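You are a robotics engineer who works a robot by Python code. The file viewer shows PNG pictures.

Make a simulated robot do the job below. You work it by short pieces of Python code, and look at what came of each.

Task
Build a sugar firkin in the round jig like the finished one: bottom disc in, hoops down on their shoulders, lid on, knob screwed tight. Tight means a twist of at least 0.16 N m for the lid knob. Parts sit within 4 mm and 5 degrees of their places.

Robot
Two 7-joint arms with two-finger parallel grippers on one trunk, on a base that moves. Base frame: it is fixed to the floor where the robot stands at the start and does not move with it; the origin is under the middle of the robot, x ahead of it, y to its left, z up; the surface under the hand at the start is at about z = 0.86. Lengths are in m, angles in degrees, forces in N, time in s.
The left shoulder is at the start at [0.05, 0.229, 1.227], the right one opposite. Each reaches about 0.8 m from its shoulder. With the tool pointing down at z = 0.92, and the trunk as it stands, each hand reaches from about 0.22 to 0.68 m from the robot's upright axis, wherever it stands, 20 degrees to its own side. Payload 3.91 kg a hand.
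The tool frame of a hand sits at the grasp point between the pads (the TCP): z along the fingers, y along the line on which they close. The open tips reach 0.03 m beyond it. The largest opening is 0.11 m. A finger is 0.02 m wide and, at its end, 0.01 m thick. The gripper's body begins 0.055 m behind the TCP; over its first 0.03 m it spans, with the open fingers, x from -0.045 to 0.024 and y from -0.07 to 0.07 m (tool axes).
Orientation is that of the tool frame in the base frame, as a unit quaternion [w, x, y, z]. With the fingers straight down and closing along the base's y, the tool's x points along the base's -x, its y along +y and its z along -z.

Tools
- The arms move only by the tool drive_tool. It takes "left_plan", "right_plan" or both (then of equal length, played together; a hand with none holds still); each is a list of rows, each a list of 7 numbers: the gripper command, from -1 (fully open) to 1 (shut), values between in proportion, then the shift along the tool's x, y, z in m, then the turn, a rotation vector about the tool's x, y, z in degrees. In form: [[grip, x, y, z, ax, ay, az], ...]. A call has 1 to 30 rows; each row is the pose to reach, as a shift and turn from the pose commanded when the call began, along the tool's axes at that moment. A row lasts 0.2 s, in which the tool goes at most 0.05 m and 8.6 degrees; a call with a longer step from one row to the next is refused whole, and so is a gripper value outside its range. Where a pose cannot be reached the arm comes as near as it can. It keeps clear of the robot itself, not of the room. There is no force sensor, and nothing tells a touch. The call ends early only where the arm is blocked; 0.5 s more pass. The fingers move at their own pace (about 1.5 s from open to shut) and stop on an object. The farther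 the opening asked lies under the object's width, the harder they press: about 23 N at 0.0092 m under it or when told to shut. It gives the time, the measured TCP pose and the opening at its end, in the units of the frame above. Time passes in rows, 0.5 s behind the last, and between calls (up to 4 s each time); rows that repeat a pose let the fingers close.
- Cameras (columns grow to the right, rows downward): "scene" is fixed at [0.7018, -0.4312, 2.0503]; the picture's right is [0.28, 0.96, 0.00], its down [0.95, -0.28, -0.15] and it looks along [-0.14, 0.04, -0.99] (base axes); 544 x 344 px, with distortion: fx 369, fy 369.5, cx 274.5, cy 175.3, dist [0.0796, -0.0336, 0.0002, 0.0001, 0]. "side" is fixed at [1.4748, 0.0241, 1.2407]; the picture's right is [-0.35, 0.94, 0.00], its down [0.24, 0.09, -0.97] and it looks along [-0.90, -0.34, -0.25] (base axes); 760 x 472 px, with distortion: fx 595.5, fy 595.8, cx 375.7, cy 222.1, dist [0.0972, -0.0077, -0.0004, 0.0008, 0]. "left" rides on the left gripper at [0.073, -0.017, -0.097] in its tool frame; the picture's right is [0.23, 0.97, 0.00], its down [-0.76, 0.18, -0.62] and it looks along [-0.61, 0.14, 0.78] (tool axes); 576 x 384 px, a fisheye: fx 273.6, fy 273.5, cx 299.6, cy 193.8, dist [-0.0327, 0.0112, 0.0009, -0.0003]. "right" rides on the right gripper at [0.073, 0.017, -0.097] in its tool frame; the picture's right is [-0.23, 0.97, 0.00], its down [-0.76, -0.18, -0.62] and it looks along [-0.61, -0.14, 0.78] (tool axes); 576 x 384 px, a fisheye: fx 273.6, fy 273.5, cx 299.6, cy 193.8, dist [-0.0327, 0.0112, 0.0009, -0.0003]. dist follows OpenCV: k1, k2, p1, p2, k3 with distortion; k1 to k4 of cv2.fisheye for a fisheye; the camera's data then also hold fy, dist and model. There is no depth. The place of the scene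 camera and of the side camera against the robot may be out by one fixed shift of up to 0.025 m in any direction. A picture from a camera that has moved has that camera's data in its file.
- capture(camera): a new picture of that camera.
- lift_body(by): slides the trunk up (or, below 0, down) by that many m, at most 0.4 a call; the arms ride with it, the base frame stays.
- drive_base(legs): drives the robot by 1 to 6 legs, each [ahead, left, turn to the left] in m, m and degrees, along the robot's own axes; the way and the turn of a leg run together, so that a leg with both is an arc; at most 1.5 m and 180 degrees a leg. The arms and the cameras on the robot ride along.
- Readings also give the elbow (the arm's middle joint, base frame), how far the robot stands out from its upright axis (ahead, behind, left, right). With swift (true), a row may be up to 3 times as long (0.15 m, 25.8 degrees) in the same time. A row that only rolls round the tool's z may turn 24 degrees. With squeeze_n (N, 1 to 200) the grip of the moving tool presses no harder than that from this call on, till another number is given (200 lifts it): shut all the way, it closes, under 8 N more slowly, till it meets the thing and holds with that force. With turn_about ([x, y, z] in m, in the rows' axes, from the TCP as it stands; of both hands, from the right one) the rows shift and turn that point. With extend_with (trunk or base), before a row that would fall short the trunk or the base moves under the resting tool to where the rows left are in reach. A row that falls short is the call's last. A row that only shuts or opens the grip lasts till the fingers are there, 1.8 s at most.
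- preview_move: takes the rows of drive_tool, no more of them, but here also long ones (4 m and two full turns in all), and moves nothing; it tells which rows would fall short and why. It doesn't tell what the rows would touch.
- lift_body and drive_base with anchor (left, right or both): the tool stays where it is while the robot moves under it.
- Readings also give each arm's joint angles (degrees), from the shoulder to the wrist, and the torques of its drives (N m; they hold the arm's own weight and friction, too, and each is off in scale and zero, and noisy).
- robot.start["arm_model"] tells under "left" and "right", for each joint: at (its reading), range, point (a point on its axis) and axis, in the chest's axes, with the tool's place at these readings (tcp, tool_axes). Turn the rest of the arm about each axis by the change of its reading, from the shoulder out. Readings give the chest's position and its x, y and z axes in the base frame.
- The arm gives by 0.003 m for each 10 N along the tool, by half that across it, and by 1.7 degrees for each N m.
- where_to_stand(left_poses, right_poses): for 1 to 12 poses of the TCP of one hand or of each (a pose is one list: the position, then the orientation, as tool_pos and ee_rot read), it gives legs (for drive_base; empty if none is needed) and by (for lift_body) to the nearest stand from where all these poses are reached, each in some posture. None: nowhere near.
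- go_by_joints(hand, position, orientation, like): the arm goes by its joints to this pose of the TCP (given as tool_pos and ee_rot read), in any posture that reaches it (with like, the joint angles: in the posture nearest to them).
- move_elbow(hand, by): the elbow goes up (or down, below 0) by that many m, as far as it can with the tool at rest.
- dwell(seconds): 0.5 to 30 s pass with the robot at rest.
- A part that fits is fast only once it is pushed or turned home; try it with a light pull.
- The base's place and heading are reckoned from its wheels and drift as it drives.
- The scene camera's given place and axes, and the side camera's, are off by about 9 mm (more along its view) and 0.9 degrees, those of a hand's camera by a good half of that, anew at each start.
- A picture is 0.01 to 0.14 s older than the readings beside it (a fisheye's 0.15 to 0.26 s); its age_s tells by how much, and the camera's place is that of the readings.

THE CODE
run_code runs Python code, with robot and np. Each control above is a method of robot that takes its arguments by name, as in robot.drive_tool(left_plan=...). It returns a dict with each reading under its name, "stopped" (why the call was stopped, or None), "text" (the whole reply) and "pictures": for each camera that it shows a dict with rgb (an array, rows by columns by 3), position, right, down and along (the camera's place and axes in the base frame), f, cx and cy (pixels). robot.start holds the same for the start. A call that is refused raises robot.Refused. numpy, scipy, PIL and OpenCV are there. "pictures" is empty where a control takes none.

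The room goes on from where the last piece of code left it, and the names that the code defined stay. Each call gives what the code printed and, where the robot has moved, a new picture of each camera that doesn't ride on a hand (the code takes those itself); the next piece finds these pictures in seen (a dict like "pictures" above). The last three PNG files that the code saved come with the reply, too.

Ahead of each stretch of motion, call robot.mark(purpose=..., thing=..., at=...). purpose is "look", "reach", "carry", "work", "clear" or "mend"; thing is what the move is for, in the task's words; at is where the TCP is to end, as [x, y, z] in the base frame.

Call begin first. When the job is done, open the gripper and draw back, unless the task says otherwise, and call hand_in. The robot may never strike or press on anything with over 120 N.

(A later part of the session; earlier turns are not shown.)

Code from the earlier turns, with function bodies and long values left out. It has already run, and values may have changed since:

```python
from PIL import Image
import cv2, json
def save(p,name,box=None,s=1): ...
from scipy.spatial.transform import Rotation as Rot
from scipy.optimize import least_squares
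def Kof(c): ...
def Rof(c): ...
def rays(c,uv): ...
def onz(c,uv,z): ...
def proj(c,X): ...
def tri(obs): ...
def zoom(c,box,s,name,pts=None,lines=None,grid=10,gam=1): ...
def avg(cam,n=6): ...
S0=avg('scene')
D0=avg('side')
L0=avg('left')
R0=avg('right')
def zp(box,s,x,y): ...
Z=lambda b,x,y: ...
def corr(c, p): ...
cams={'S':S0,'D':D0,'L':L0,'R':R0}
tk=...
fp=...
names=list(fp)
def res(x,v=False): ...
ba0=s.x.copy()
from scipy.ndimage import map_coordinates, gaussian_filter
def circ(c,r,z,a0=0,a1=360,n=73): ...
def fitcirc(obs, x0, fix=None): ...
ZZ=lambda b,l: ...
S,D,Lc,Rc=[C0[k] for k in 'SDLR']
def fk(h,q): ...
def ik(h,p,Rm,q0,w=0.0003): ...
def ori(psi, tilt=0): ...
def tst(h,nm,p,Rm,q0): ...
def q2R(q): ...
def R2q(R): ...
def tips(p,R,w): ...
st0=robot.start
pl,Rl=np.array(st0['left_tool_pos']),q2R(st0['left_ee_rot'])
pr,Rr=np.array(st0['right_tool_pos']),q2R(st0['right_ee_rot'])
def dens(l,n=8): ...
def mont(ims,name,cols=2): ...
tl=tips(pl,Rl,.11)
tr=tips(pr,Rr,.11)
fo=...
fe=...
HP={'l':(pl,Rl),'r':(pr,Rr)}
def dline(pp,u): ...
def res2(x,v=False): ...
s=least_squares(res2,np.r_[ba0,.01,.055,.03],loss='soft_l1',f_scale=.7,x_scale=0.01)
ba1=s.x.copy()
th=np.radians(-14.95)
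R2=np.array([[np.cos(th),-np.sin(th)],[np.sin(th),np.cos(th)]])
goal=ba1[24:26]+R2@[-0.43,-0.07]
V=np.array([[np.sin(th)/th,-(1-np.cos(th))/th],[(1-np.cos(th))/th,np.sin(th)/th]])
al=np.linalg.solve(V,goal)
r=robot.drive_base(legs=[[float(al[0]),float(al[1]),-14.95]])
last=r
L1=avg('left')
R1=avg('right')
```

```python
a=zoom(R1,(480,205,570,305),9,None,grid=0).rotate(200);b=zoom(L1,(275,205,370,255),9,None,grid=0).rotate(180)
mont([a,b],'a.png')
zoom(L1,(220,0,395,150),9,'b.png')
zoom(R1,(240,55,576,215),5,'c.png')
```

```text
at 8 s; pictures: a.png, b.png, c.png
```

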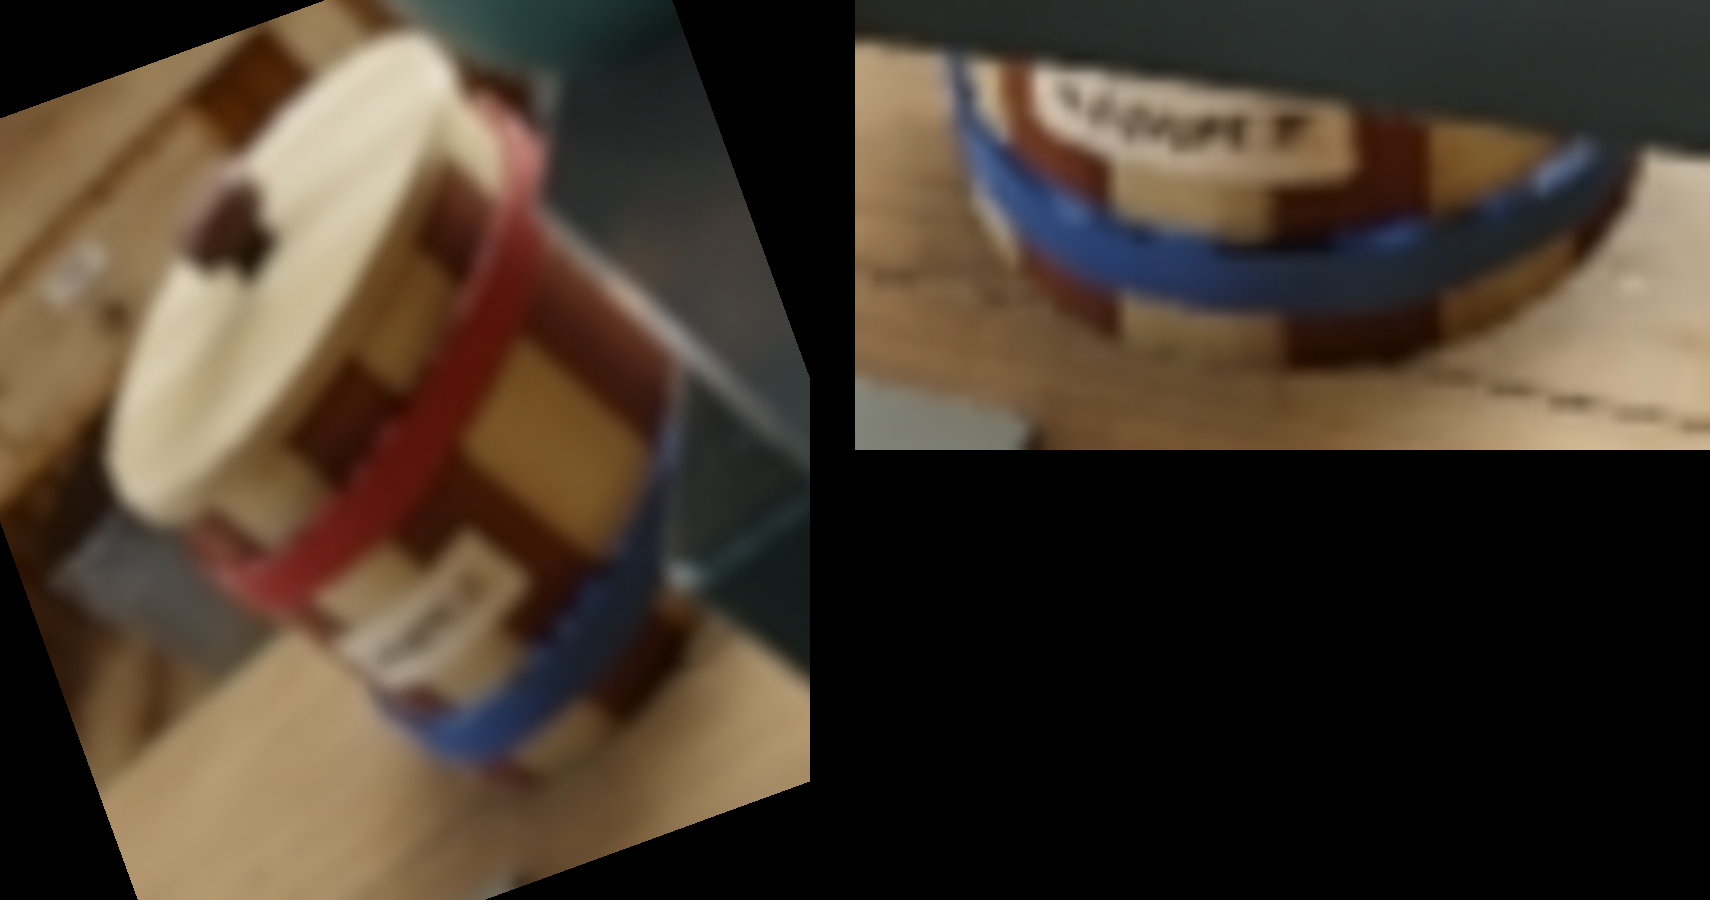

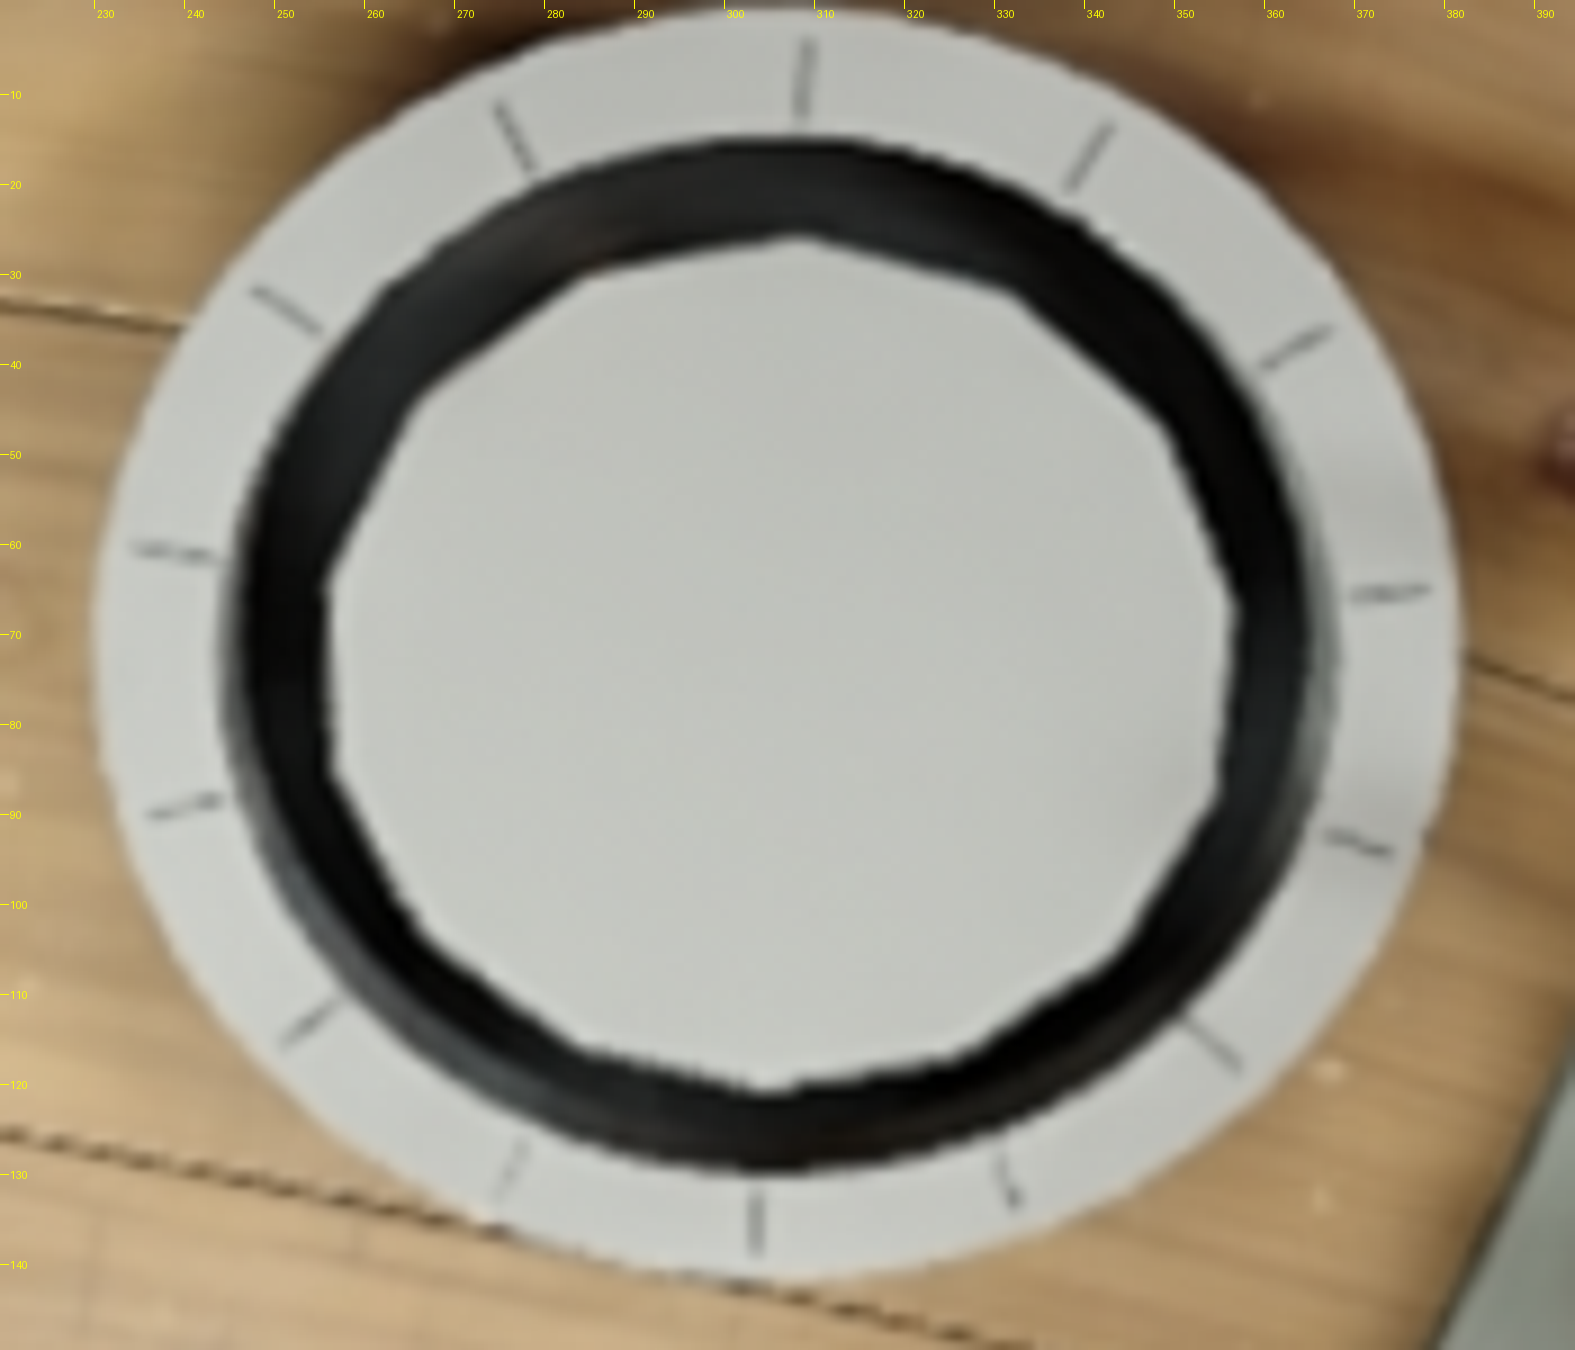

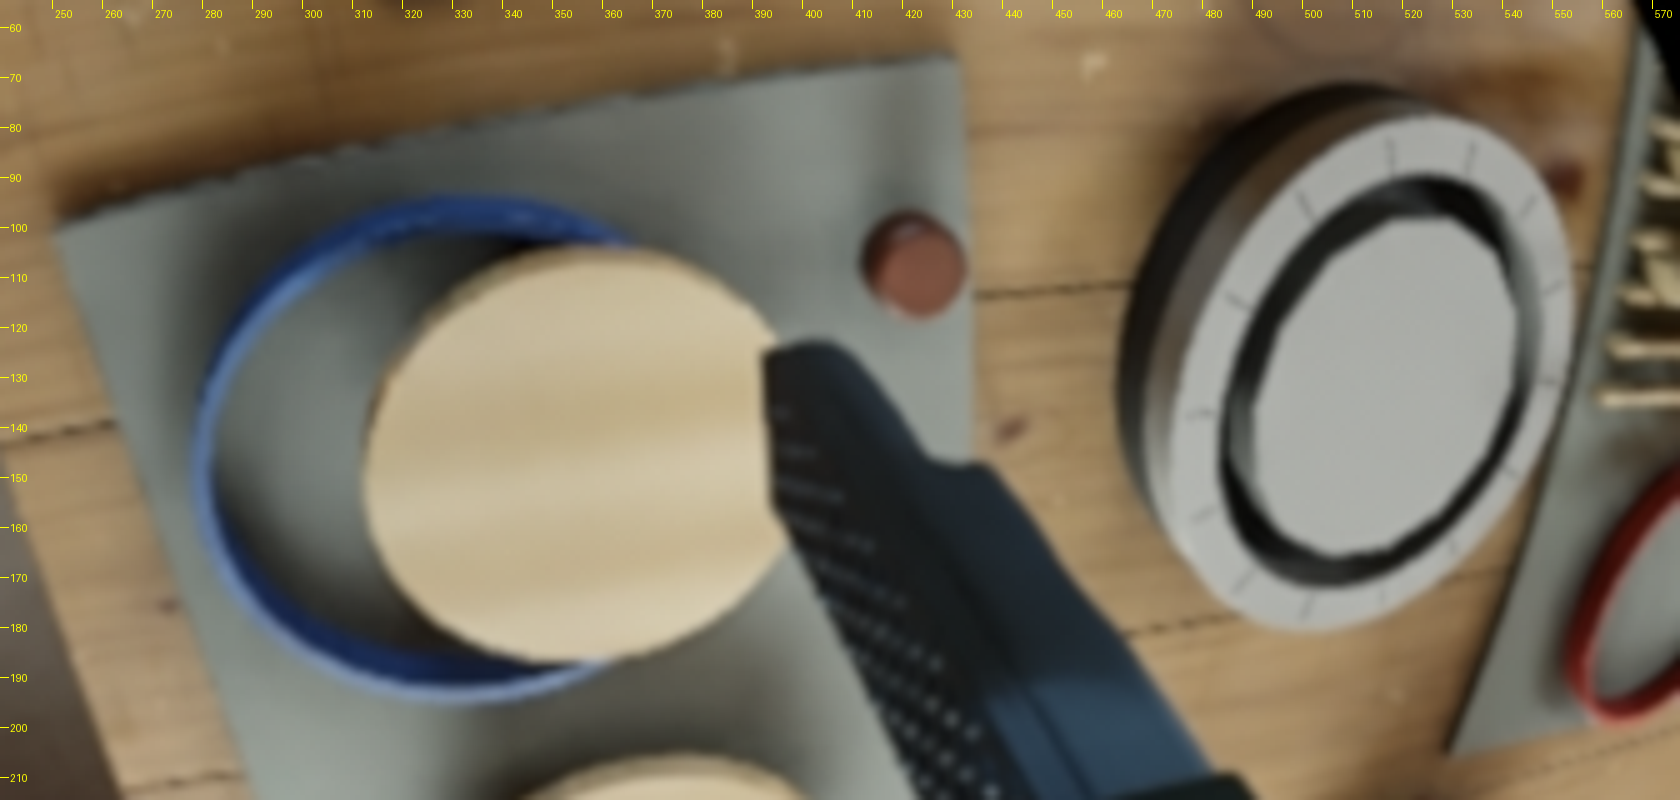

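```python
def edges(c,X,T,w=2.5,pol=0,minstr=6,sig=0.6):
    # X points, T tangents (3D). returns mask, uv found, image normals
    u=proj(c,X);t=proj(c,X+1e-4*T)-u;t/=np.linalg.norm(t,axis=1)[:,None];n=np.c_[t[:,1],-t[:,0]]
    if '_g' not in c: c['_g']=gaussian_filter((c['rgb']/255.)**1.6*255,(sig,sig,0))
    g=c['_g'];ss=np.arange(-w-.5,w+.51,.125);prof=0
    for o in(-.7,0,.7):
        q=u[:,None]+n[:,None]*ss[None,:,None]+t[:,None]*o
        prof=prof+np.stack([map_coordinates(g[...,k],[q[...,1],q[...,0]],order=1,mode='nearest') for k in range(3)],-1)/3
    d=prof[:,8:]-prof[:,:-8];sm=ss[4:-4]
    m=np.linalg.norm(d,axis=2)/1.7 if pol==0 else pol*d.mean(2)
    m=gaussian_filter(m,(0,2),mode='nearest')
    i=m.argmax(1);st_=m.max(1);ok=(i>0)&(i<len(sm)-1)&(st_>minstr)
    H,W=g.shape[:2];ok&=(u[:,0]>3)&(u[:,0]<W-4)&(u[:,1]>3)&(u[:,1]<H-4)
    return ok,u+n*sm[i][:,None],n
def cs(a): a=np.radians(a);return np.stack([np.cos(a),np.sin(a),0*a],-1)
PIC={'S0':(S0,'S',0),'D0':(D0,'D',0),'L0':(L0,'L',1),'R0':(R0,'R',1),'L1':(L1,'L',0),'R1':(R1,'R',0)}
G={};PR={}
def addp(k,v,sig=None,mean=None):
    G[k]=np.array(v,float)
    if sig is not None: PR[k]=(np.array(v if mean is None else mean,float),np.array(sig,float))
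for i,k in enumerate('SDLR'): addp(k,ba1[6*i:6*i+6],[.02]*3+[.02]*3 if k in'SD' else [.005]*3+[.008]*3,np.zeros(6))
addp('drift',[0,0,0],[.03,.03,.03]);addp('fing',ba1[-3:],[.0005,.001,.0005],[.01,.056,.03])
for k in ('L0','R0','L1','R1'): addp('n'+k,np.zeros(6),[.0006]*3+[.0015]*3)
addp('jig',[*ba1[24:27],np.degrees(ba1[27])/100]);addp('jigr',[.0966,.1085,.0702])
for n,X in zip(names,ba1[29:-3].reshape(-1,3)): addp(n,X)
addp('disc',[.385,-.778,.9158,.07]);addp('blue',[.385,-.813,.889,.092]);addp('lid',[.6,-.8235,.9014,.084]);addp('red',[.703,-.2155,.8895,.0855])
def drf(g,X,vec=False):
    d=g['drift'];R=Rot.from_euler('z',d[2]).as_matrix();c=np.array([.48,-.47,0])
    return X@R.T if vec else (X-c)@R.T+c+[d[0],d[1],0]
def camof(g,pid):
    c,k,old=PIC[pid];c=corr(c,g[k])
    if 'n'+pid in g: c=corr(c,g['n'+pid])
    if old:
        c['position']=drf(g,c['position'])
        for a in('right','down','along'): c[a]=drf(g,c[a],True)
    return c
OBS=[] # (pid, fn(g)->Nx3, uv, normals or None, weight, tag)
def tickfn(ks): return lambda g:g['jig'][:3]+g['jigr'][0]*cs(g['jig'][3]*100+np.array(ks)*360/14)
def addticks(pid,b,dd): OBS.append((pid,tickfn(list(dd)),np.array([Z(b,*v) for v in dd.values()]),None,1,'tick'))
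def addpt(pid,n,uv,w=1): OBS.append((pid,lambda g:g[n][None],np.array([uv]),None,w,n))
for k,(b,dd) in tk.items(): addticks(k+'0',b,dd)
for n in names:
    for k,uv in fp[n]: addpt(k+'0',n,uv)
def toolcam(c,p,R): # tool pose in nominal camera frame
    return Rof(c).T@(p-c['position']),Rof(c).T@R
for k,h,sg,uv in fo:
    p,R=HP[h];OBS.append((k+'0',(lambda g,p=p,R=R,sg=sg:drf(g,p+R@(g['fing']*[*sg,1]))[None]),np.array([uv]),None,1,'fing'))
bL3=((220,0),9);bR4=((240,55),5)
addticks('L1',bL3,{3:(805,80),2:(1090,157),1:(1297,348),0:(1390,595),13:(1358,843),12:(1212,1045),11:(1007,1178),10:(757,1222),9:(512,1168),8:(310,1024),7:(185,807),6:(173,553),5:(287,310),4:(516,140)})
addticks('R1',bR4,{4:(1391,158),3:(1472,160),2:(1527,207),1:(1553,290),5:(1306,205),6:(1238,302),7:(1201,414),8:(1203,516),9:(1243,583),10:(1308,606)})
addpt('R1','matR_nl',Z(bR4,52,232));addpt('R1','matR_nr',Z(bR4,958,57));addpt('R1','knob',Z(bR4,921,272));addpt('R1','matL_fl',Z(bR4,1452,755))
def fres(g,obs=None,v=False):
    cc={};r=[]
    for pid,fn,uv,n,w,tag in (obs or OBS):
        if pid not in cc: cc[pid]=camof(g,pid)
        e=proj(cc[pid],fn(g))-uv
        e=e.ravel() if n is None else (e*n).sum(1)
        if v and len(e) and (len(e)>2 or np.abs(e).max()>.8): print(pid,tag,len(e),'mean %.2f rms %.2f'%(e.mean(),np.sqrt((e**2).mean())))
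        r.append(e*w)
    for k,(m,sg) in PR.items(): r.append((g[k]-m)/sg*.4)
    for pre in('mat','st0 st1 st2 st3'):
        zs=np.array([g[n][2] for n in names if n[:3] in pre]);r.append((zs-zs.mean())/0.0005)
    return np.concatenate(r)
def solve(keys=None,obs=None,v=True):
    keys=keys or list(G);sz=np.cumsum([0]+[len(G[k]) for k in keys])
    def un(x):
        g=dict(G)
        for i,k in enumerate(keys): g[k]=x[sz[i]:sz[i+1]]
        return g
    s=least_squares(lambda x:fres(un(x),obs),np.concatenate([G[k] for k in keys]),loss='soft_l1',f_scale=.5,x_scale=.01,max_nfev=30)
    G.update(un(s.x))
    if v: fres(G,obs,True)
solve()
for k in['S','D','L','R','drift','fing','jig','jigr','nL0','nR0','nL1','nR1','knob','st00','matR_nl']:print(k,G[k])
```

```text
S0 tick 26 mean 0.04 rms 0.25
R0 tick 22 mean -0.01 rms 0.27
L0 tick 18 mean 0.10 rms 0.36
D0 tick 20 mean 0.01 rms 0.30
L0 st32 2 mean -1.15 rms 1.49
R0 fing 2 mean 0.38 rms 0.57
L1 tick 28 mean 0.04 rms 0.92
R1 tick 20 mean -0.06 rms 0.37
R1 knob 2 mean 0.41 rms 0.58
S [-0.0088 -0.0106 -0.0062  0.0051  0.0086 -0.0061]
D [ 0.0122 -0.0079  0.0213 -0.0052 -0.0155 -0.0043]
L [ 0.0006  0.0035  0.0079 -0.0061 -0.0047  0.0225]
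R [ 0.0043  0.0013 -0.0047  0.0002 -0.0003 -0.0108]
drift [ 0.0021 -0.0004  0.0081]
fing [0.0098 0.0563 0.03  ]
jig [ 0.4792 -0.4745  0.9063  0.7566]
jigr [0.0965 0.3973 1.3712]
nL0 [-0.0002  0.0005  0.0002 -0.0018  0.0024 -0.0188]
nR0 [ 0.0001 -0.0004 -0.0004  0.0016 -0.0002  0.002 ]
nL1 [ 0.0002 -0.0005 -0.0001  0.0011 -0.1807  0.3702]
nR1 [-0.0001  0.0004  0.0004 -0.0016  0.0002 -0.0031]
knob [ 0.3741 -0.6592  0.8969]
st00 [ 0.4015 -0.233   1.0187]
matR_nl [ 0.2631 -0.9005  0.869 ]
at 8 s; pictures: none, as the robot has not moved
```

```python
i=[j for j,o in enumerate(OBS) if o[0]=='L1' and o[5]=='tick'][0];o=OBS[i]
OBS[i]=(o[0],tickfn([k+1 for k in [3,2,1,0,13,12,11,10,9,8,7,6,5,4]]),*o[2:])
for k in ('L0','R0','L1','R1'): G['n'+k][:]=0
for i,k in enumerate('SDLR'): G[k]=ba1[6*i:6*i+6].copy()
addp('jigr',[.0966,.1085,.0702],[.003,.003,.003]);G['drift'][:]=0
solve([k for k in G if k not in('disc','blue','lid','red')])
for k in['S','D','L','R','drift','fing','jig','jigr','nL0','nR0','nL1','nR1','knob','st00','matR_nl']:print(k,G[k])
def showc(pid,box,s,curves,name=None,gam=1):
    c=camof(G,pid);return zoom(c,box,s,name,lines=[proj(c,x) for x in curves],gam=gam)
def jigcurves():
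    j=G['jig'];return [circ(j,G['jigr'][1],j[2]),j[:3]+G['jigr'][2]/np.cos(np.pi/14)*cs(j[3]*100+np.arange(15)*360/14)]
def allc(): return jigcurves()+[circ(G[k],G[k][3],G[k][2]) for k in('disc','blue','lid','red')]
showc('L1',(55,0,395,190),5,allc(),'a.png');showc('R1',(240,55,576,255),5,allc(),'b.png')
```

```text
S0 tick 26 mean 0.04 rms 0.24
R0 tick 22 mean 0.01 rms 0.26
L0 tick 18 mean 0.01 rms 0.32
D0 tick 20 mean 0.02 rms 0.28
L0 st32 2 mean -1.14 rms 1.47
R0 fing 2 mean 0.42 rms 0.66
L1 tick 28 mean 0.01 rms 0.22
R1 tick 20 mean -0.07 rms 0.33
S [-0.0102 -0.0108 -0.0072  0.0046  0.0098  0.0017]
D [ 0.0035 -0.0076  0.0194 -0.0053 -0.0074 -0.0025]
L [ 0.0004  0.0039  0.0079 -0.0097 -0.0011  0.0042]
R [ 0.0042  0.0008 -0.0053  0.0018 -0.0015 -0.0087]
drift [0.0015 0.0001 0.0004]
fing [0.0098 0.0564 0.03  ]
jig [ 0.4788 -0.4743  0.9059  0.7504]
jigr [0.0966 0.1085 0.0702]
nL0 [-0.0001 -0.     -0.0001  0.0001 -0.0004 -0.0005]
nR0 [ 0.0003  0.0002 -0.0001 -0.0001  0.0005  0.0005]
nL1 [ 0.0002  0.0001  0.0002 -0.0004  0.0003  0.0006]
nR1 [-0.0002 -0.0001  0.0001  0.0002 -0.0005 -0.0008]
knob [ 0.3721 -0.6585  0.8965]
st00 [ 0.4029 -0.232   1.0186]
matR_nl [ 0.2597 -0.8992  0.8685]
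at 8 s; pictures: a.png, b.png
```

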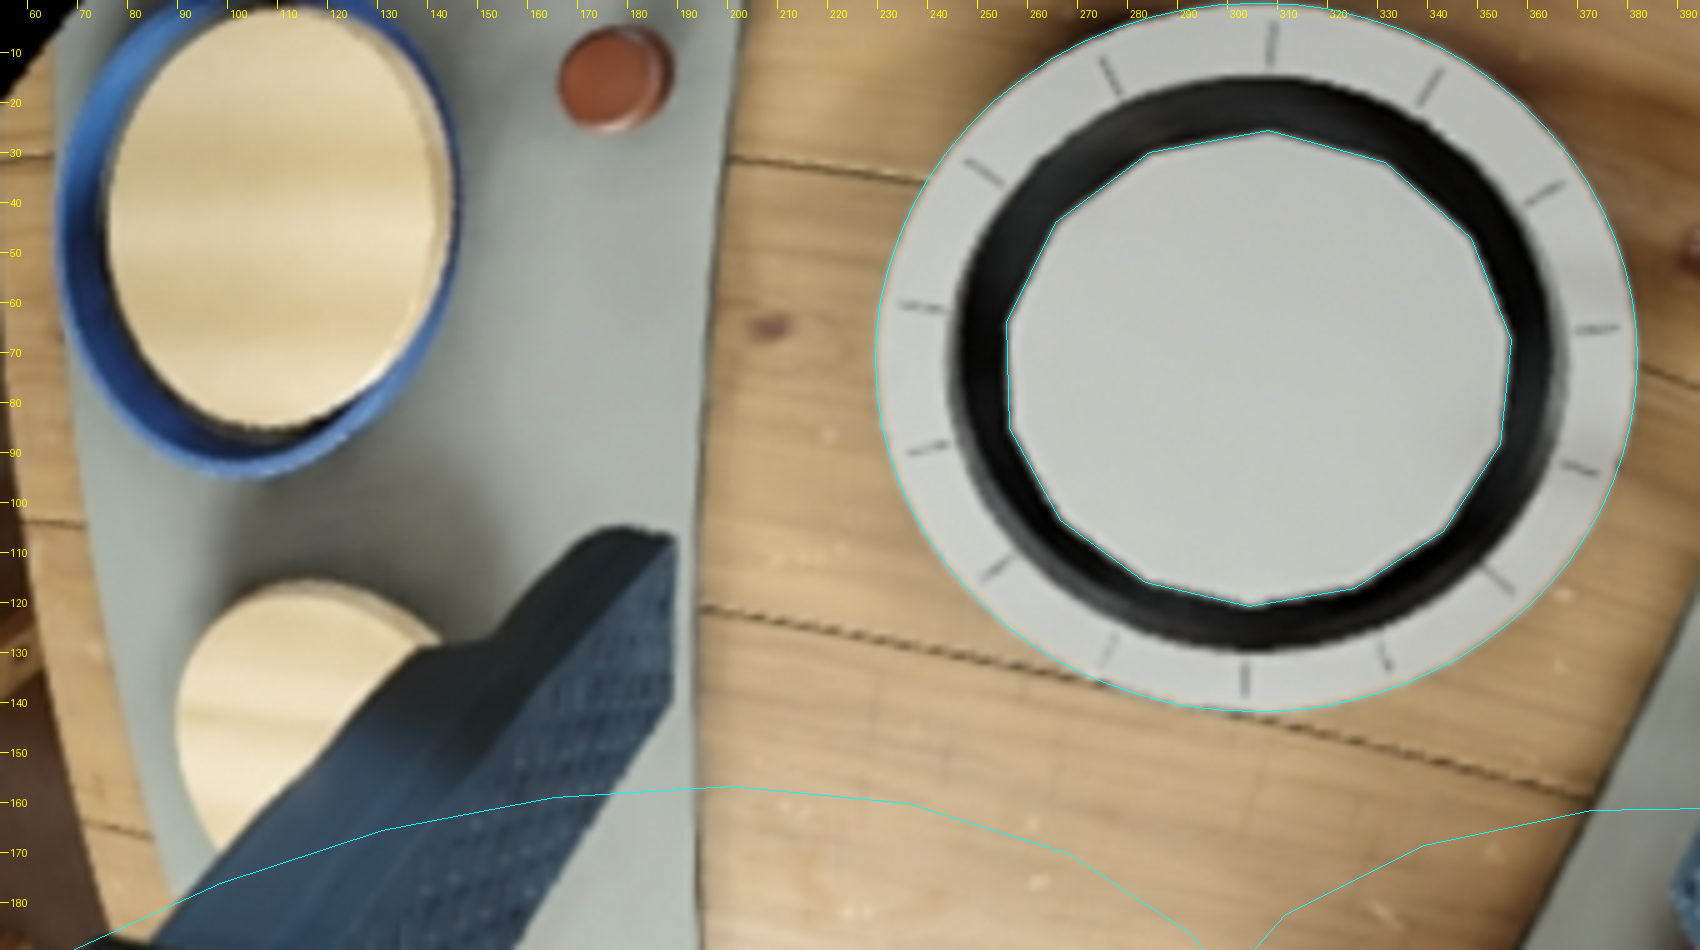

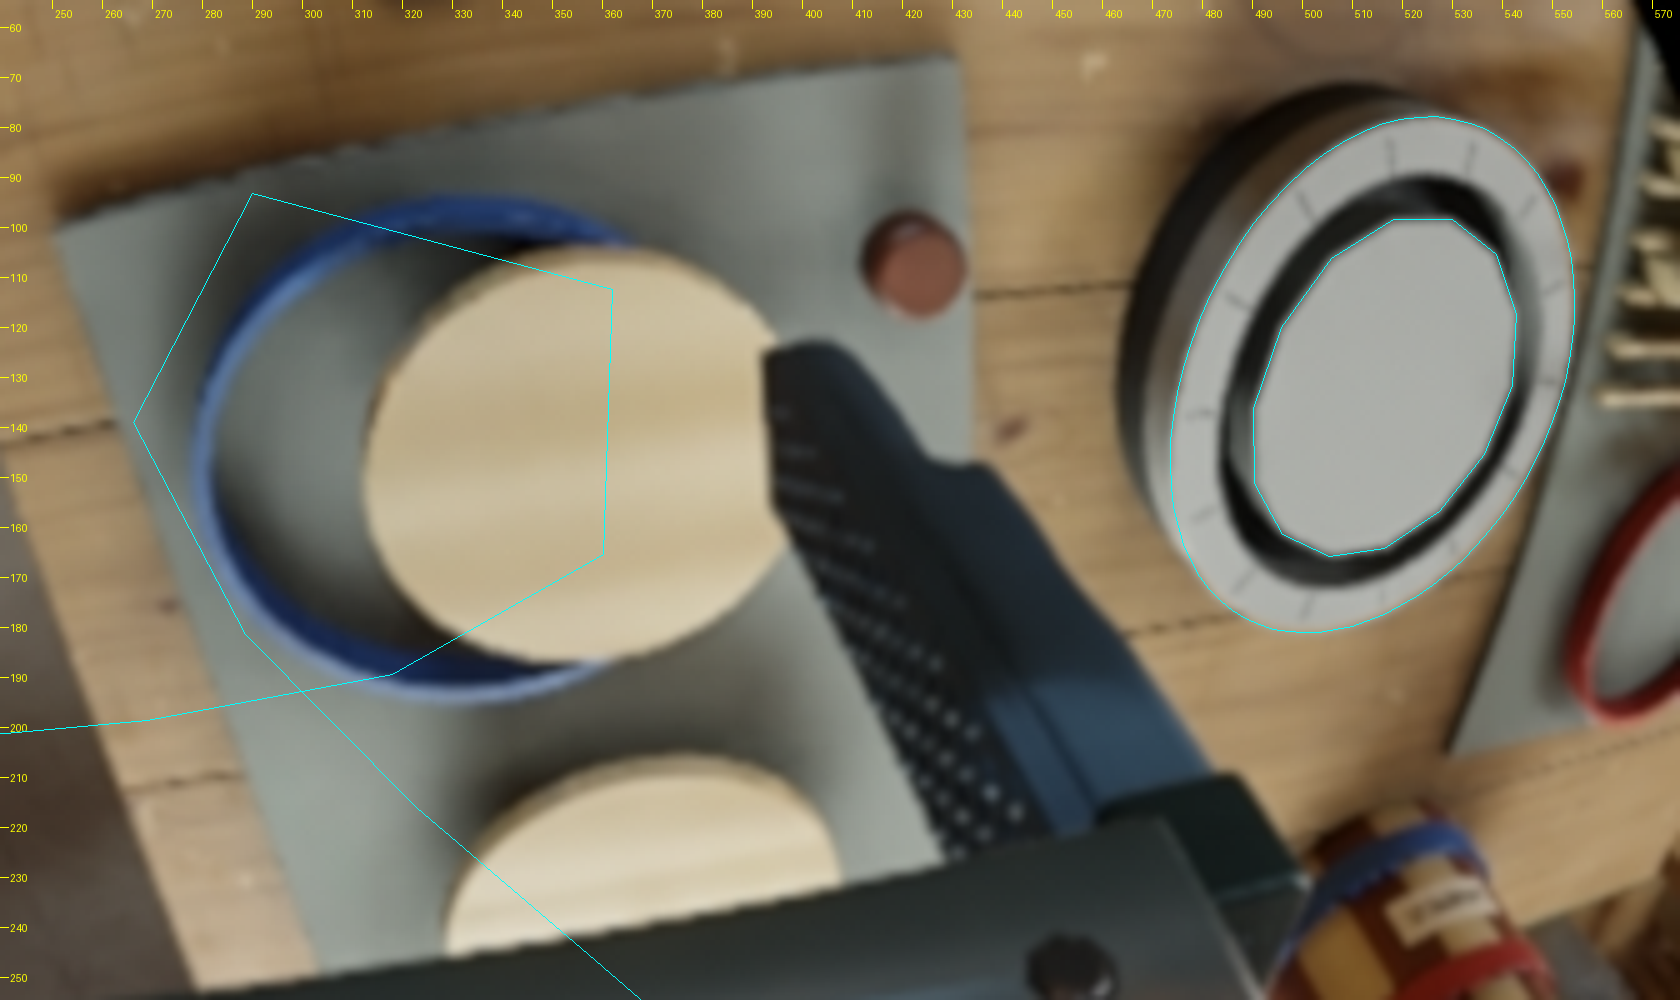

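```python
addp('disc',[.3865,-.7785,.9158,.0695,.012],[.01,.01,.01,.005,.004]);addp('blue',[.3865,-.8135,.889,.0915,.021],[.01,.01,.01,.005,.004]);addp('lid',[.6015,-.8238,.9014,.084,.011],[.01,.01,.01,.005,.004]);addp('red',[.7045,-.2155,.8895,.0852,.021],[.01,.01,.01,.005,.004])
def fingermask(pid,u):
    k=PIC[pid][1]
    if k in'SD': return np.ones(len(u),bool)
    poly={'L':[(0,260),(80,185),(140,125),(172,100),(195,102),(194,142),(152,210),(415,250),(384,178),(400,145),(420,152),(450,185),(490,255),(576,270),(576,384),(0,384)],
          'R':[(0,270),(120,255),(155,196),(186,160),(200,160),(214,190),(186,258),(422,222),(388,158),(388,120),(410,118),(442,145),(490,205),(505,235),(490,300),(576,384),(0,384)]}[k]
    return np.array([cv2.pointPolygonTest(np.array(poly,np.float32),(float(a),float(b)),False)<0 for a,b in u])
def addsil(pid,key,occ=(),w=2.5,wt=.4,step=6,extra=None):
    c=camof(G,pid);o=G[key];a=np.arange(0,360,step*1.)
    X=np.r_[o[:2],0]+o[3]*cs(a);facing=((c['position']-X)[:,:2]*cs(a)[:,:2]).sum(1)>0
    fn=lambda g,a=a,f=facing:np.r_[g[key][:2],0]+g[key][3]*cs(a)+np.outer(g[key][2]-f*g[key][4],[0,0,1])
    X=fn(G);ok,uv,n=edges(c,X,cs(a+90),w);ok&=fingermask(pid,uv)
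    for k in occ:
        q=G[k];hull=cv2.convexHull(np.vstack([proj(c,circ(q,q[3]+.004,z)) for z in(q[2],q[2]-q[4])]).astype(np.float32))
        ok&=np.array([cv2.pointPolygonTest(hull,(float(x),float(y)),False)<0 for x,y in uv])
    if extra: ok&=extra(uv)
    OBS.append((pid,lambda g:fn(g,a[ok],facing[ok]),uv[ok],n[ok],wt,key))
def addjig(pid,w=2,wt=.4,mask=None):
    c=camof(G,pid);k=np.repeat(np.arange(14),3);t=np.tile([-.01,0,.01],14)
    fn=lambda g,k,t:g['jig'][:3]+g['jigr'][2]*cs(g['jig'][3]*100+(k+.5)*360/14)+t[:,None]*cs(g['jig'][3]*100+(k+.5)*360/14+90)
    X=fn(G,k,t);ok,uv,n=edges(c,X,cs(G['jig'][3]*100+(k+.5)*360/14+90),w);ok&=fingermask(pid,uv)
    OBS.append((pid,lambda g:fn(g,k[ok],t[ok]),uv[ok],n[ok],wt,'ped'))
for it in range(2):
    OBS[:]=[o for o in OBS if o[5] not in('disc','blue','lid','red','ped')]
    for pid in('S0','R0','L1','R1'):
        addsil(pid,'disc');addsil(pid,'blue',['disc']);addjig(pid)
    addsil('D0','disc',extra=lambda u:(u[:,1]<221)|(u[:,0]>216));addsil('D0','blue',extra=lambda u:(u[:,0]<178)&(u[:,1]<232))
    addsil('S0','lid');addsil('L1','lid');addsil('R1','lid');addsil('D0','lid',extra=lambda u:(u[:,0]<126))
    addsil('S0','red');addsil('D0','red');addsil('L1','red')
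    solve(v=it==1)
for k in['S','D','L','R','drift','fing','jig','jigr','disc','blue','lid','red','knob','stud','st00','matR_nl']:print(k,G[k])
def allc(): return jigcurves()+[circ(G[k],G[k][3],z) for k in('disc','blue','lid','red') for z in(G[k][2],G[k][2]-G[k][4])]
showc('L1',(55,0,395,190),5,allc(),'a.png');showc('D0',(60,195,480,375),4,allc(),'b.png')
```

```text
S0 tick 26 mean 0.01 rms 0.24
R0 tick 22 mean 0.05 rms 0.26
L0 tick 18 mean 0.01 rms 0.32
D0 tick 20 mean -0.03 rms 0.27
L0 st32 2 mean -1.12 rms 1.45
R0 fing 2 mean 0.42 rms 0.65
L1 tick 28 mean 0.03 rms 0.22
R1 tick 20 mean -0.09 rms 0.31
S0 disc 60 mean -0.04 rms 0.26
S0 blue 32 mean -0.18 rms 0.61
S0 ped 42 mean 0.03 rms 0.20
R0 disc 60 mean -0.02 rms 0.43
R0 blue 23 mean 0.17 rms 0.31
R0 ped 42 mean 0.06 rms 0.19
L1 disc 56 mean 0.08 rms 0.21
L1 blue 34 mean 0.18 rms 0.66
L1 ped 42 mean -0.10 rms 0.16
R1 disc 38 mean -0.15 rms 0.61
R1 blue 32 mean -0.15 rms 0.73
R1 ped 42 mean 0.09 rms 0.21
D0 disc 45 mean 0.06 rms 0.49
D0 blue 9 mean 0.64 rms 1.41
S0 lid 60 mean 0.02 rms 0.26
L1 lid 24 mean 0.04 rms 0.30
R1 lid 18 mean -0.09 rms 0.65
D0 lid 31 mean -0.07 rms 0.18
S0 red 60 mean -0.30 rms 0.65
D0 red 59 mean 0.13 rms 0.42
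L1 red 16 mean -0.04 rms 0.52
S [-0.0125 -0.0115 -0.0073  0.0038  0.0119  0.0013]
D [ 0.0049 -0.007   0.0203 -0.0048 -0.0085 -0.0032]
L [ 0.0003  0.004   0.008  -0.0094 -0.0006  0.0039]
R [ 0.0041  0.0008 -0.0055  0.0015 -0.0012 -0.009 ]
drift [0.0015 0.     0.0006]
fing [0.0098 0.0564 0.03  ]
jig [ 0.479  -0.4742  0.9059  0.7508]
jigr [0.0966 0.1085 0.0698]
disc [ 0.3875 -0.779   0.9162  0.0684  0.0132]
blue [ 0.3855 -0.8124  0.8918  0.0868  0.0209]
lid [ 0.6025 -0.8247  0.9023  0.0822  0.0104]
red [ 0.7041 -0.2148  0.8901  0.0833  0.0218]
knob [ 0.3723 -0.6584  0.8964]
stud [ 0.6019 -0.8251  0.9135]
st00 [ 0.403  -0.232   1.0187]
matR_nl [ 0.26   -0.8994  0.8685]
at 8 s; pictures: a.png, b.png
```

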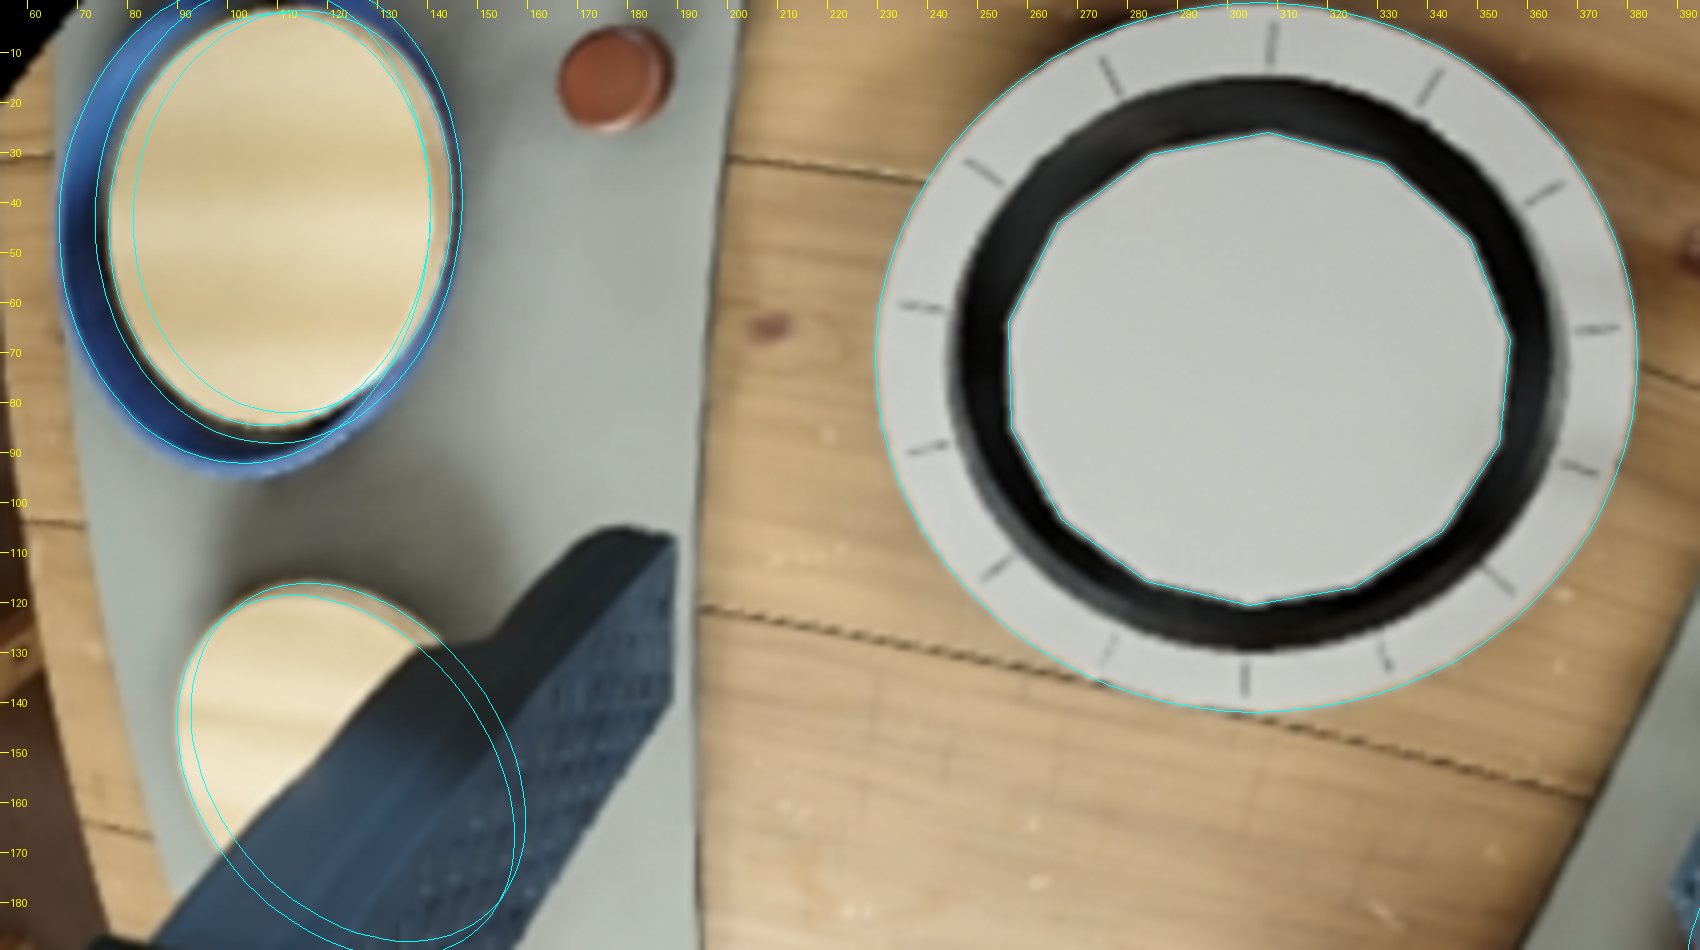

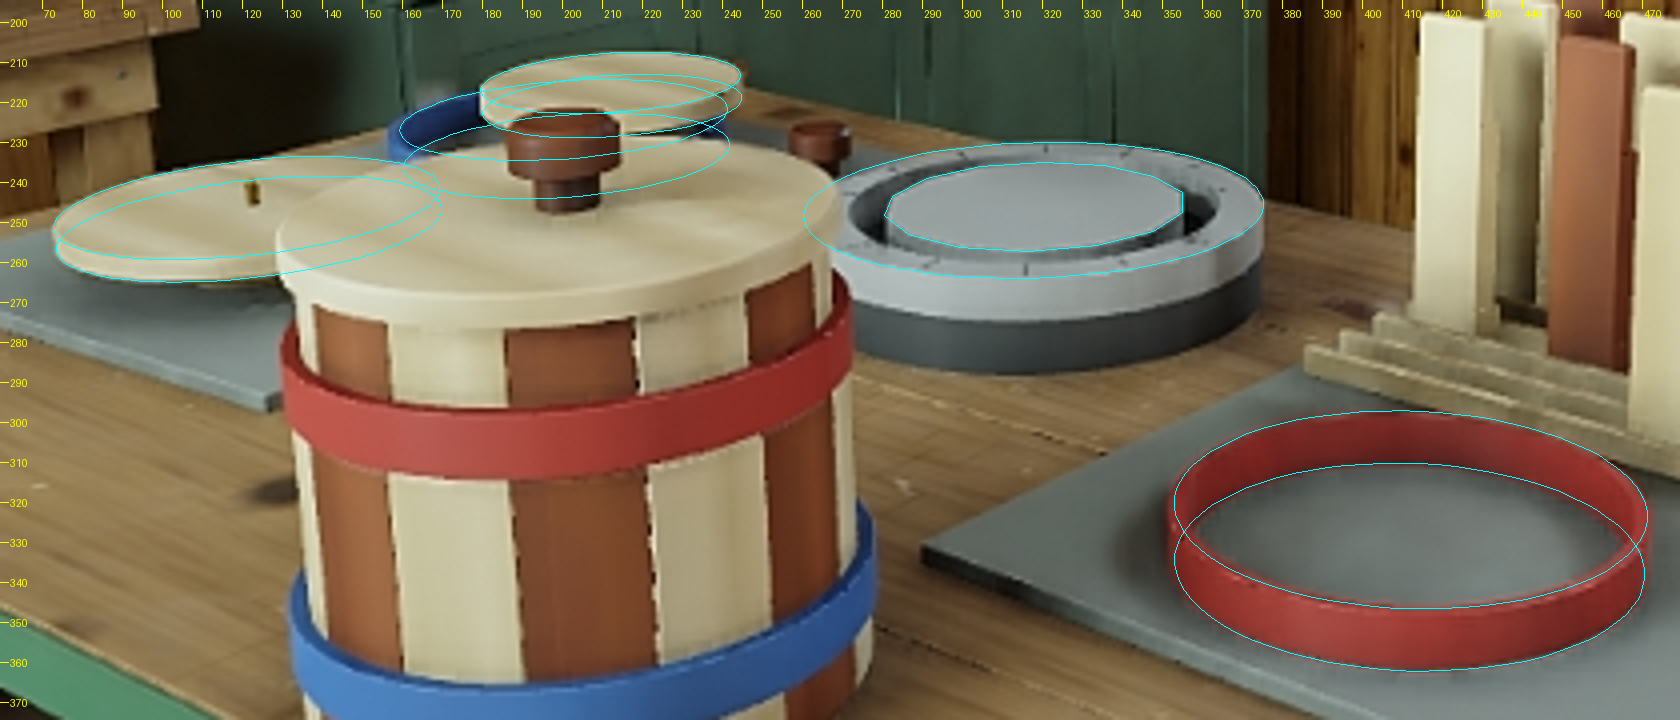

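```python
OBS[:]=[o for o in OBS if o[5] not in('blue','red')]
from scipy.interpolate import CubicHermiteSpline, PchipInterpolator
O=np.array([.479,-.4742,0]);YAW=-14.92;RT=Rot.from_euler('z',YAW,degrees=True).as_matrix()
toT=lambda X:(np.array(X)-O)@RT
toW=lambda X:np.array(X)@RT.T+O
def poseW(v): return toW(v[:3]),RT@ori(v[3],v[4])@Rot.from_euler('x',v[5],degrees=True).as_matrix()
def vecT(p,R,psi0=180):
    M=ori(0).T@RT.T@R;e=Rot.from_matrix(M).as_euler('ZYX',degrees=True)
    psi=-e[0];psi+=360*np.round((psi0-psi)/360);return np.r_[toT(p),psi,e[1],e[2]]
def meas(r,h): return vecT(np.array(r[h+'_tool_pos']),q2R(r[h+'_ee_rot']),CMD[h][3] if h in CMD else 180)
CMD={};GR={'left':-1.,'right':-1.};LOG=[]
for h in('left','right'): CMD[h]=meas(last,h);print(CMD[h])
gw=lambda w:1-2*w/.11
def mkrows(h,V,g):
    p0,R0_=poseW(CMD[h]);rows=[]
    for v,gg in zip(V,g):
        p,R=poseW(v);rows.append([float(np.clip(gg,-1,1)),*map(float,R0_.T@(p-p0)),*map(float,np.degrees(Rot.from_matrix(R0_.T@R).as_rotvec()))])
    return rows
def path(h,wps,ts):
    # wps: rows [x,y,z,psi,tilt,lean,grip]; ts: row numbers of the waypoints
    Y=np.vstack([np.r_[CMD[h],GR[h]],np.array(wps,float)]);t=np.r_[0,ts]
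    d=PchipInterpolator(t,Y).derivative()(t);d[0]*=.35;d[-1]*=.1
    return CubicHermiteSpline(t,Y,d)(np.arange(1,t[-1]+1))
def stepmax(h,Y):
    Ps=[poseW(v) for v in np.vstack([CMD[h],Y[:,:6]])]
    return max(np.linalg.norm(a[0]-b[0]) for a,b in zip(Ps,Ps[1:])),max(np.degrees(Rot.from_matrix(a[1].T@b[1]).magnitude()) for a,b in zip(Ps,Ps[1:]))
def run(Ys,preview=False,quiet=False,**kw):
    global last
    args={h+'_plan':mkrows(h,Y[:,:6],Y[:,6]) for h,Y in Ys.items()}
    for h,Y in Ys.items():
        a,b=stepmax(h,Y)
        if preview: print(h,len(Y),'steps %.3f %.1f'%(a,b))
        elif not kw.pop('roll',False): assert a<.0499 and b<8.59,(h,a,b)
    if preview:
        r=robot.preview_move(**args);print(r['text']);return r
    r=robot.drive_tool(**args,**kw);last=r
    for h,Y in Ys.items(): CMD[h]=Y[-1,:6].copy();GR[h]=float(Y[-1,6])
    if r['stopped']: print('STOPPED',r['text'])
    for h in Ys:
        m=meas(r,h);e=m-CMD[h];LOG.append((h,CMD[h].copy(),m,r[h+'_joint angles'],r[h+'_width']))
        if not quiet: print(h,'t',r['time_s'],'err mm',np.round(e[:3]*1000,1),'deg',np.round(e[3:],2),'w',r[h+'_width'],'q',r[h+'_joint angles'],'chest z',r['chest position'][2])
    if r['stopped']: raise RuntimeError('stopped')
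    return r
def mark(purpose,thing,v): robot.mark(purpose=purpose,thing=thing,at=[round(float(a),4) for a in toW(v[:3])])
def vblock(c,rad,zc,side,tilt,w,gap=0,ax=90):
    # TCP pose so that the fingertips' inner corners touch a cylinder (centre c, radius rad) at height zc; side +1: left hand
    ang=ax if side>0 else ax+180;psi=(ang+180) if side>0 else (ang-180)
    d=np.sqrt(rad**2-(w/2+.001)**2)+gap;corner=np.r_[c[:2],zc]+d*cs(ang)
    return np.r_[corner-ori(psi,tilt)@[.01,0,.03],psi,tilt,0,gw(w)]
dc=toT(G['disc'][:3]);print(dc)
for k in names: 
    if k[:2]=='st' or k=='knob': print(k,toT(G[k]))
aL=vblock(dc,.0685,.9105+.03,1,20,.05,.015);aR=vblock(dc,.0685,.9105+.03,-1,20,.05,.015);print(aL,aR)
mL=(np.r_[CMD['left'],-1]*.45+aL*.55);mL[2]=1.10;mR=(np.r_[CMD['right'],-1]*.45+aR*.55);mR[2]=1.09
Ys={'left':path('left',[mL,aL],[9,17]),'right':path('right',[mR,aR],[9,17])}
r=run(Ys,True)
```

```text
[ -0.0252  -0.0169   1.1912 181.4803   0.0134  -0.1138]
[ -0.1449  -0.3827   1.1669 181.5941   0.       0.    ]
[-0.01   -0.3181  0.9162]
knob [-0.0557 -0.2055  0.8964]
stud [ 0.2091 -0.3074  0.9135]
st00 [-0.1358  0.2145  1.0187]
st01 [-0.1344  0.2828  1.0187]
st02 [-0.132   0.3505  1.0187]
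st03 [-0.131   0.4188  1.0186]
st10 [-0.0849  0.2137  1.0187]
st11 [-0.0827  0.2815  1.0187]
st13 [-0.0797  0.4172  1.0186]
st20 [-0.032   0.2116  1.0187]
st23 [-0.0278  0.4152  1.0187]
st33 [0.0245 0.4144 1.0186]
st32 [0.0242 0.3485 1.0187]
[ -0.01    -0.22     0.9653 270.      20.       0.       0.0909] [-0.01   -0.4161  0.9653 90.     20.      0.      0.0909]
left 17 steps 0.026 6.7
right 17 steps 0.023 6.9
every row is in reach
at 8 s; pictures: scene, side
```

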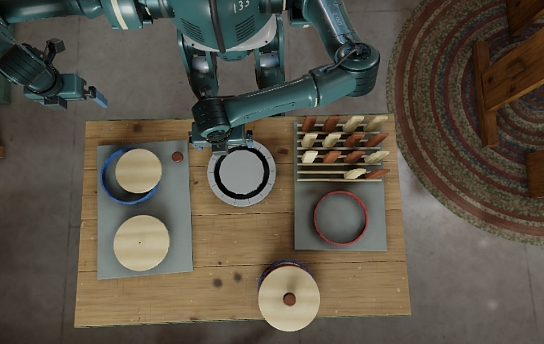

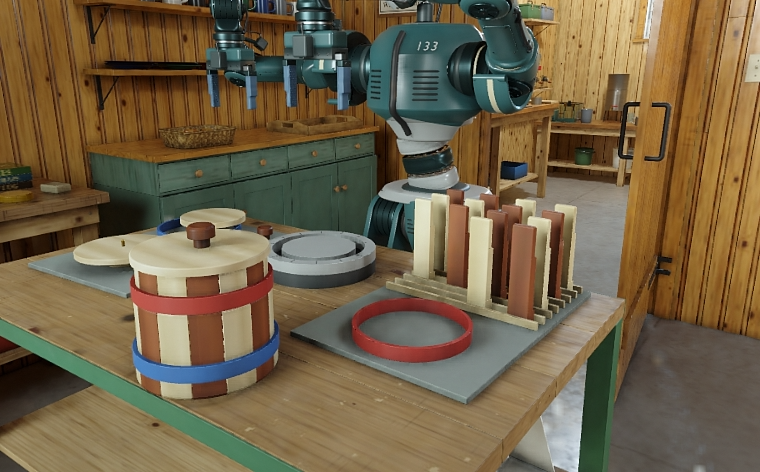

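```python
gL=vblock(dc,.0685,.9105,1,20,.05,-.002);gR=vblock(dc,.0685,.9105,-1,20,.05,-.002)
jL=vblock([0,0],.0685,.9125,1,20,.05,-.002);jR=vblock([0,0],.0685,.9125,-1,20,.05,-.002)
r=run({'left':path('left',[mL,aL,gL,jL],[9,17,20,30]),'right':path('right',[mR,aR,gR,jR],[9,17,20,30])},True)
if 'every row' in r['text']:
    mark('reach','bottom disc',aR)
    r=run(Ys);print(r['left_elbow'],r['right_elbow'])
    L2=avg('left',3);R2_=avg('right',3)
    save(np.vstack([L2['rgb'],R2_['rgb']]),'c.png',s=2)
```

```text
left 30 steps 0.046 6.8
right 30 steps 0.044 7.0
every row is in reach
left t 11.9 err mm [-0.9 -0.9  1.3] deg [0.09 0.16 0.33] w 0.05 q [94.9, -14.5, -113.5, 66.4, -69.0, 50.0, -17.2] chest z 1.2264
right t 11.9 err mm [ 0.5 -0.1 -0.5] deg [-0.04  0.02  0.17] w 0.0498 q [41.0, 73.8, -45.5, 93.6, -82.9, 82.2, -75.1] chest z 1.2264
[0.4087, -0.3379, 1.2434] [0.0463, -0.9258, 1.161]
at 12 s; pictures: scene, side, c.png
```

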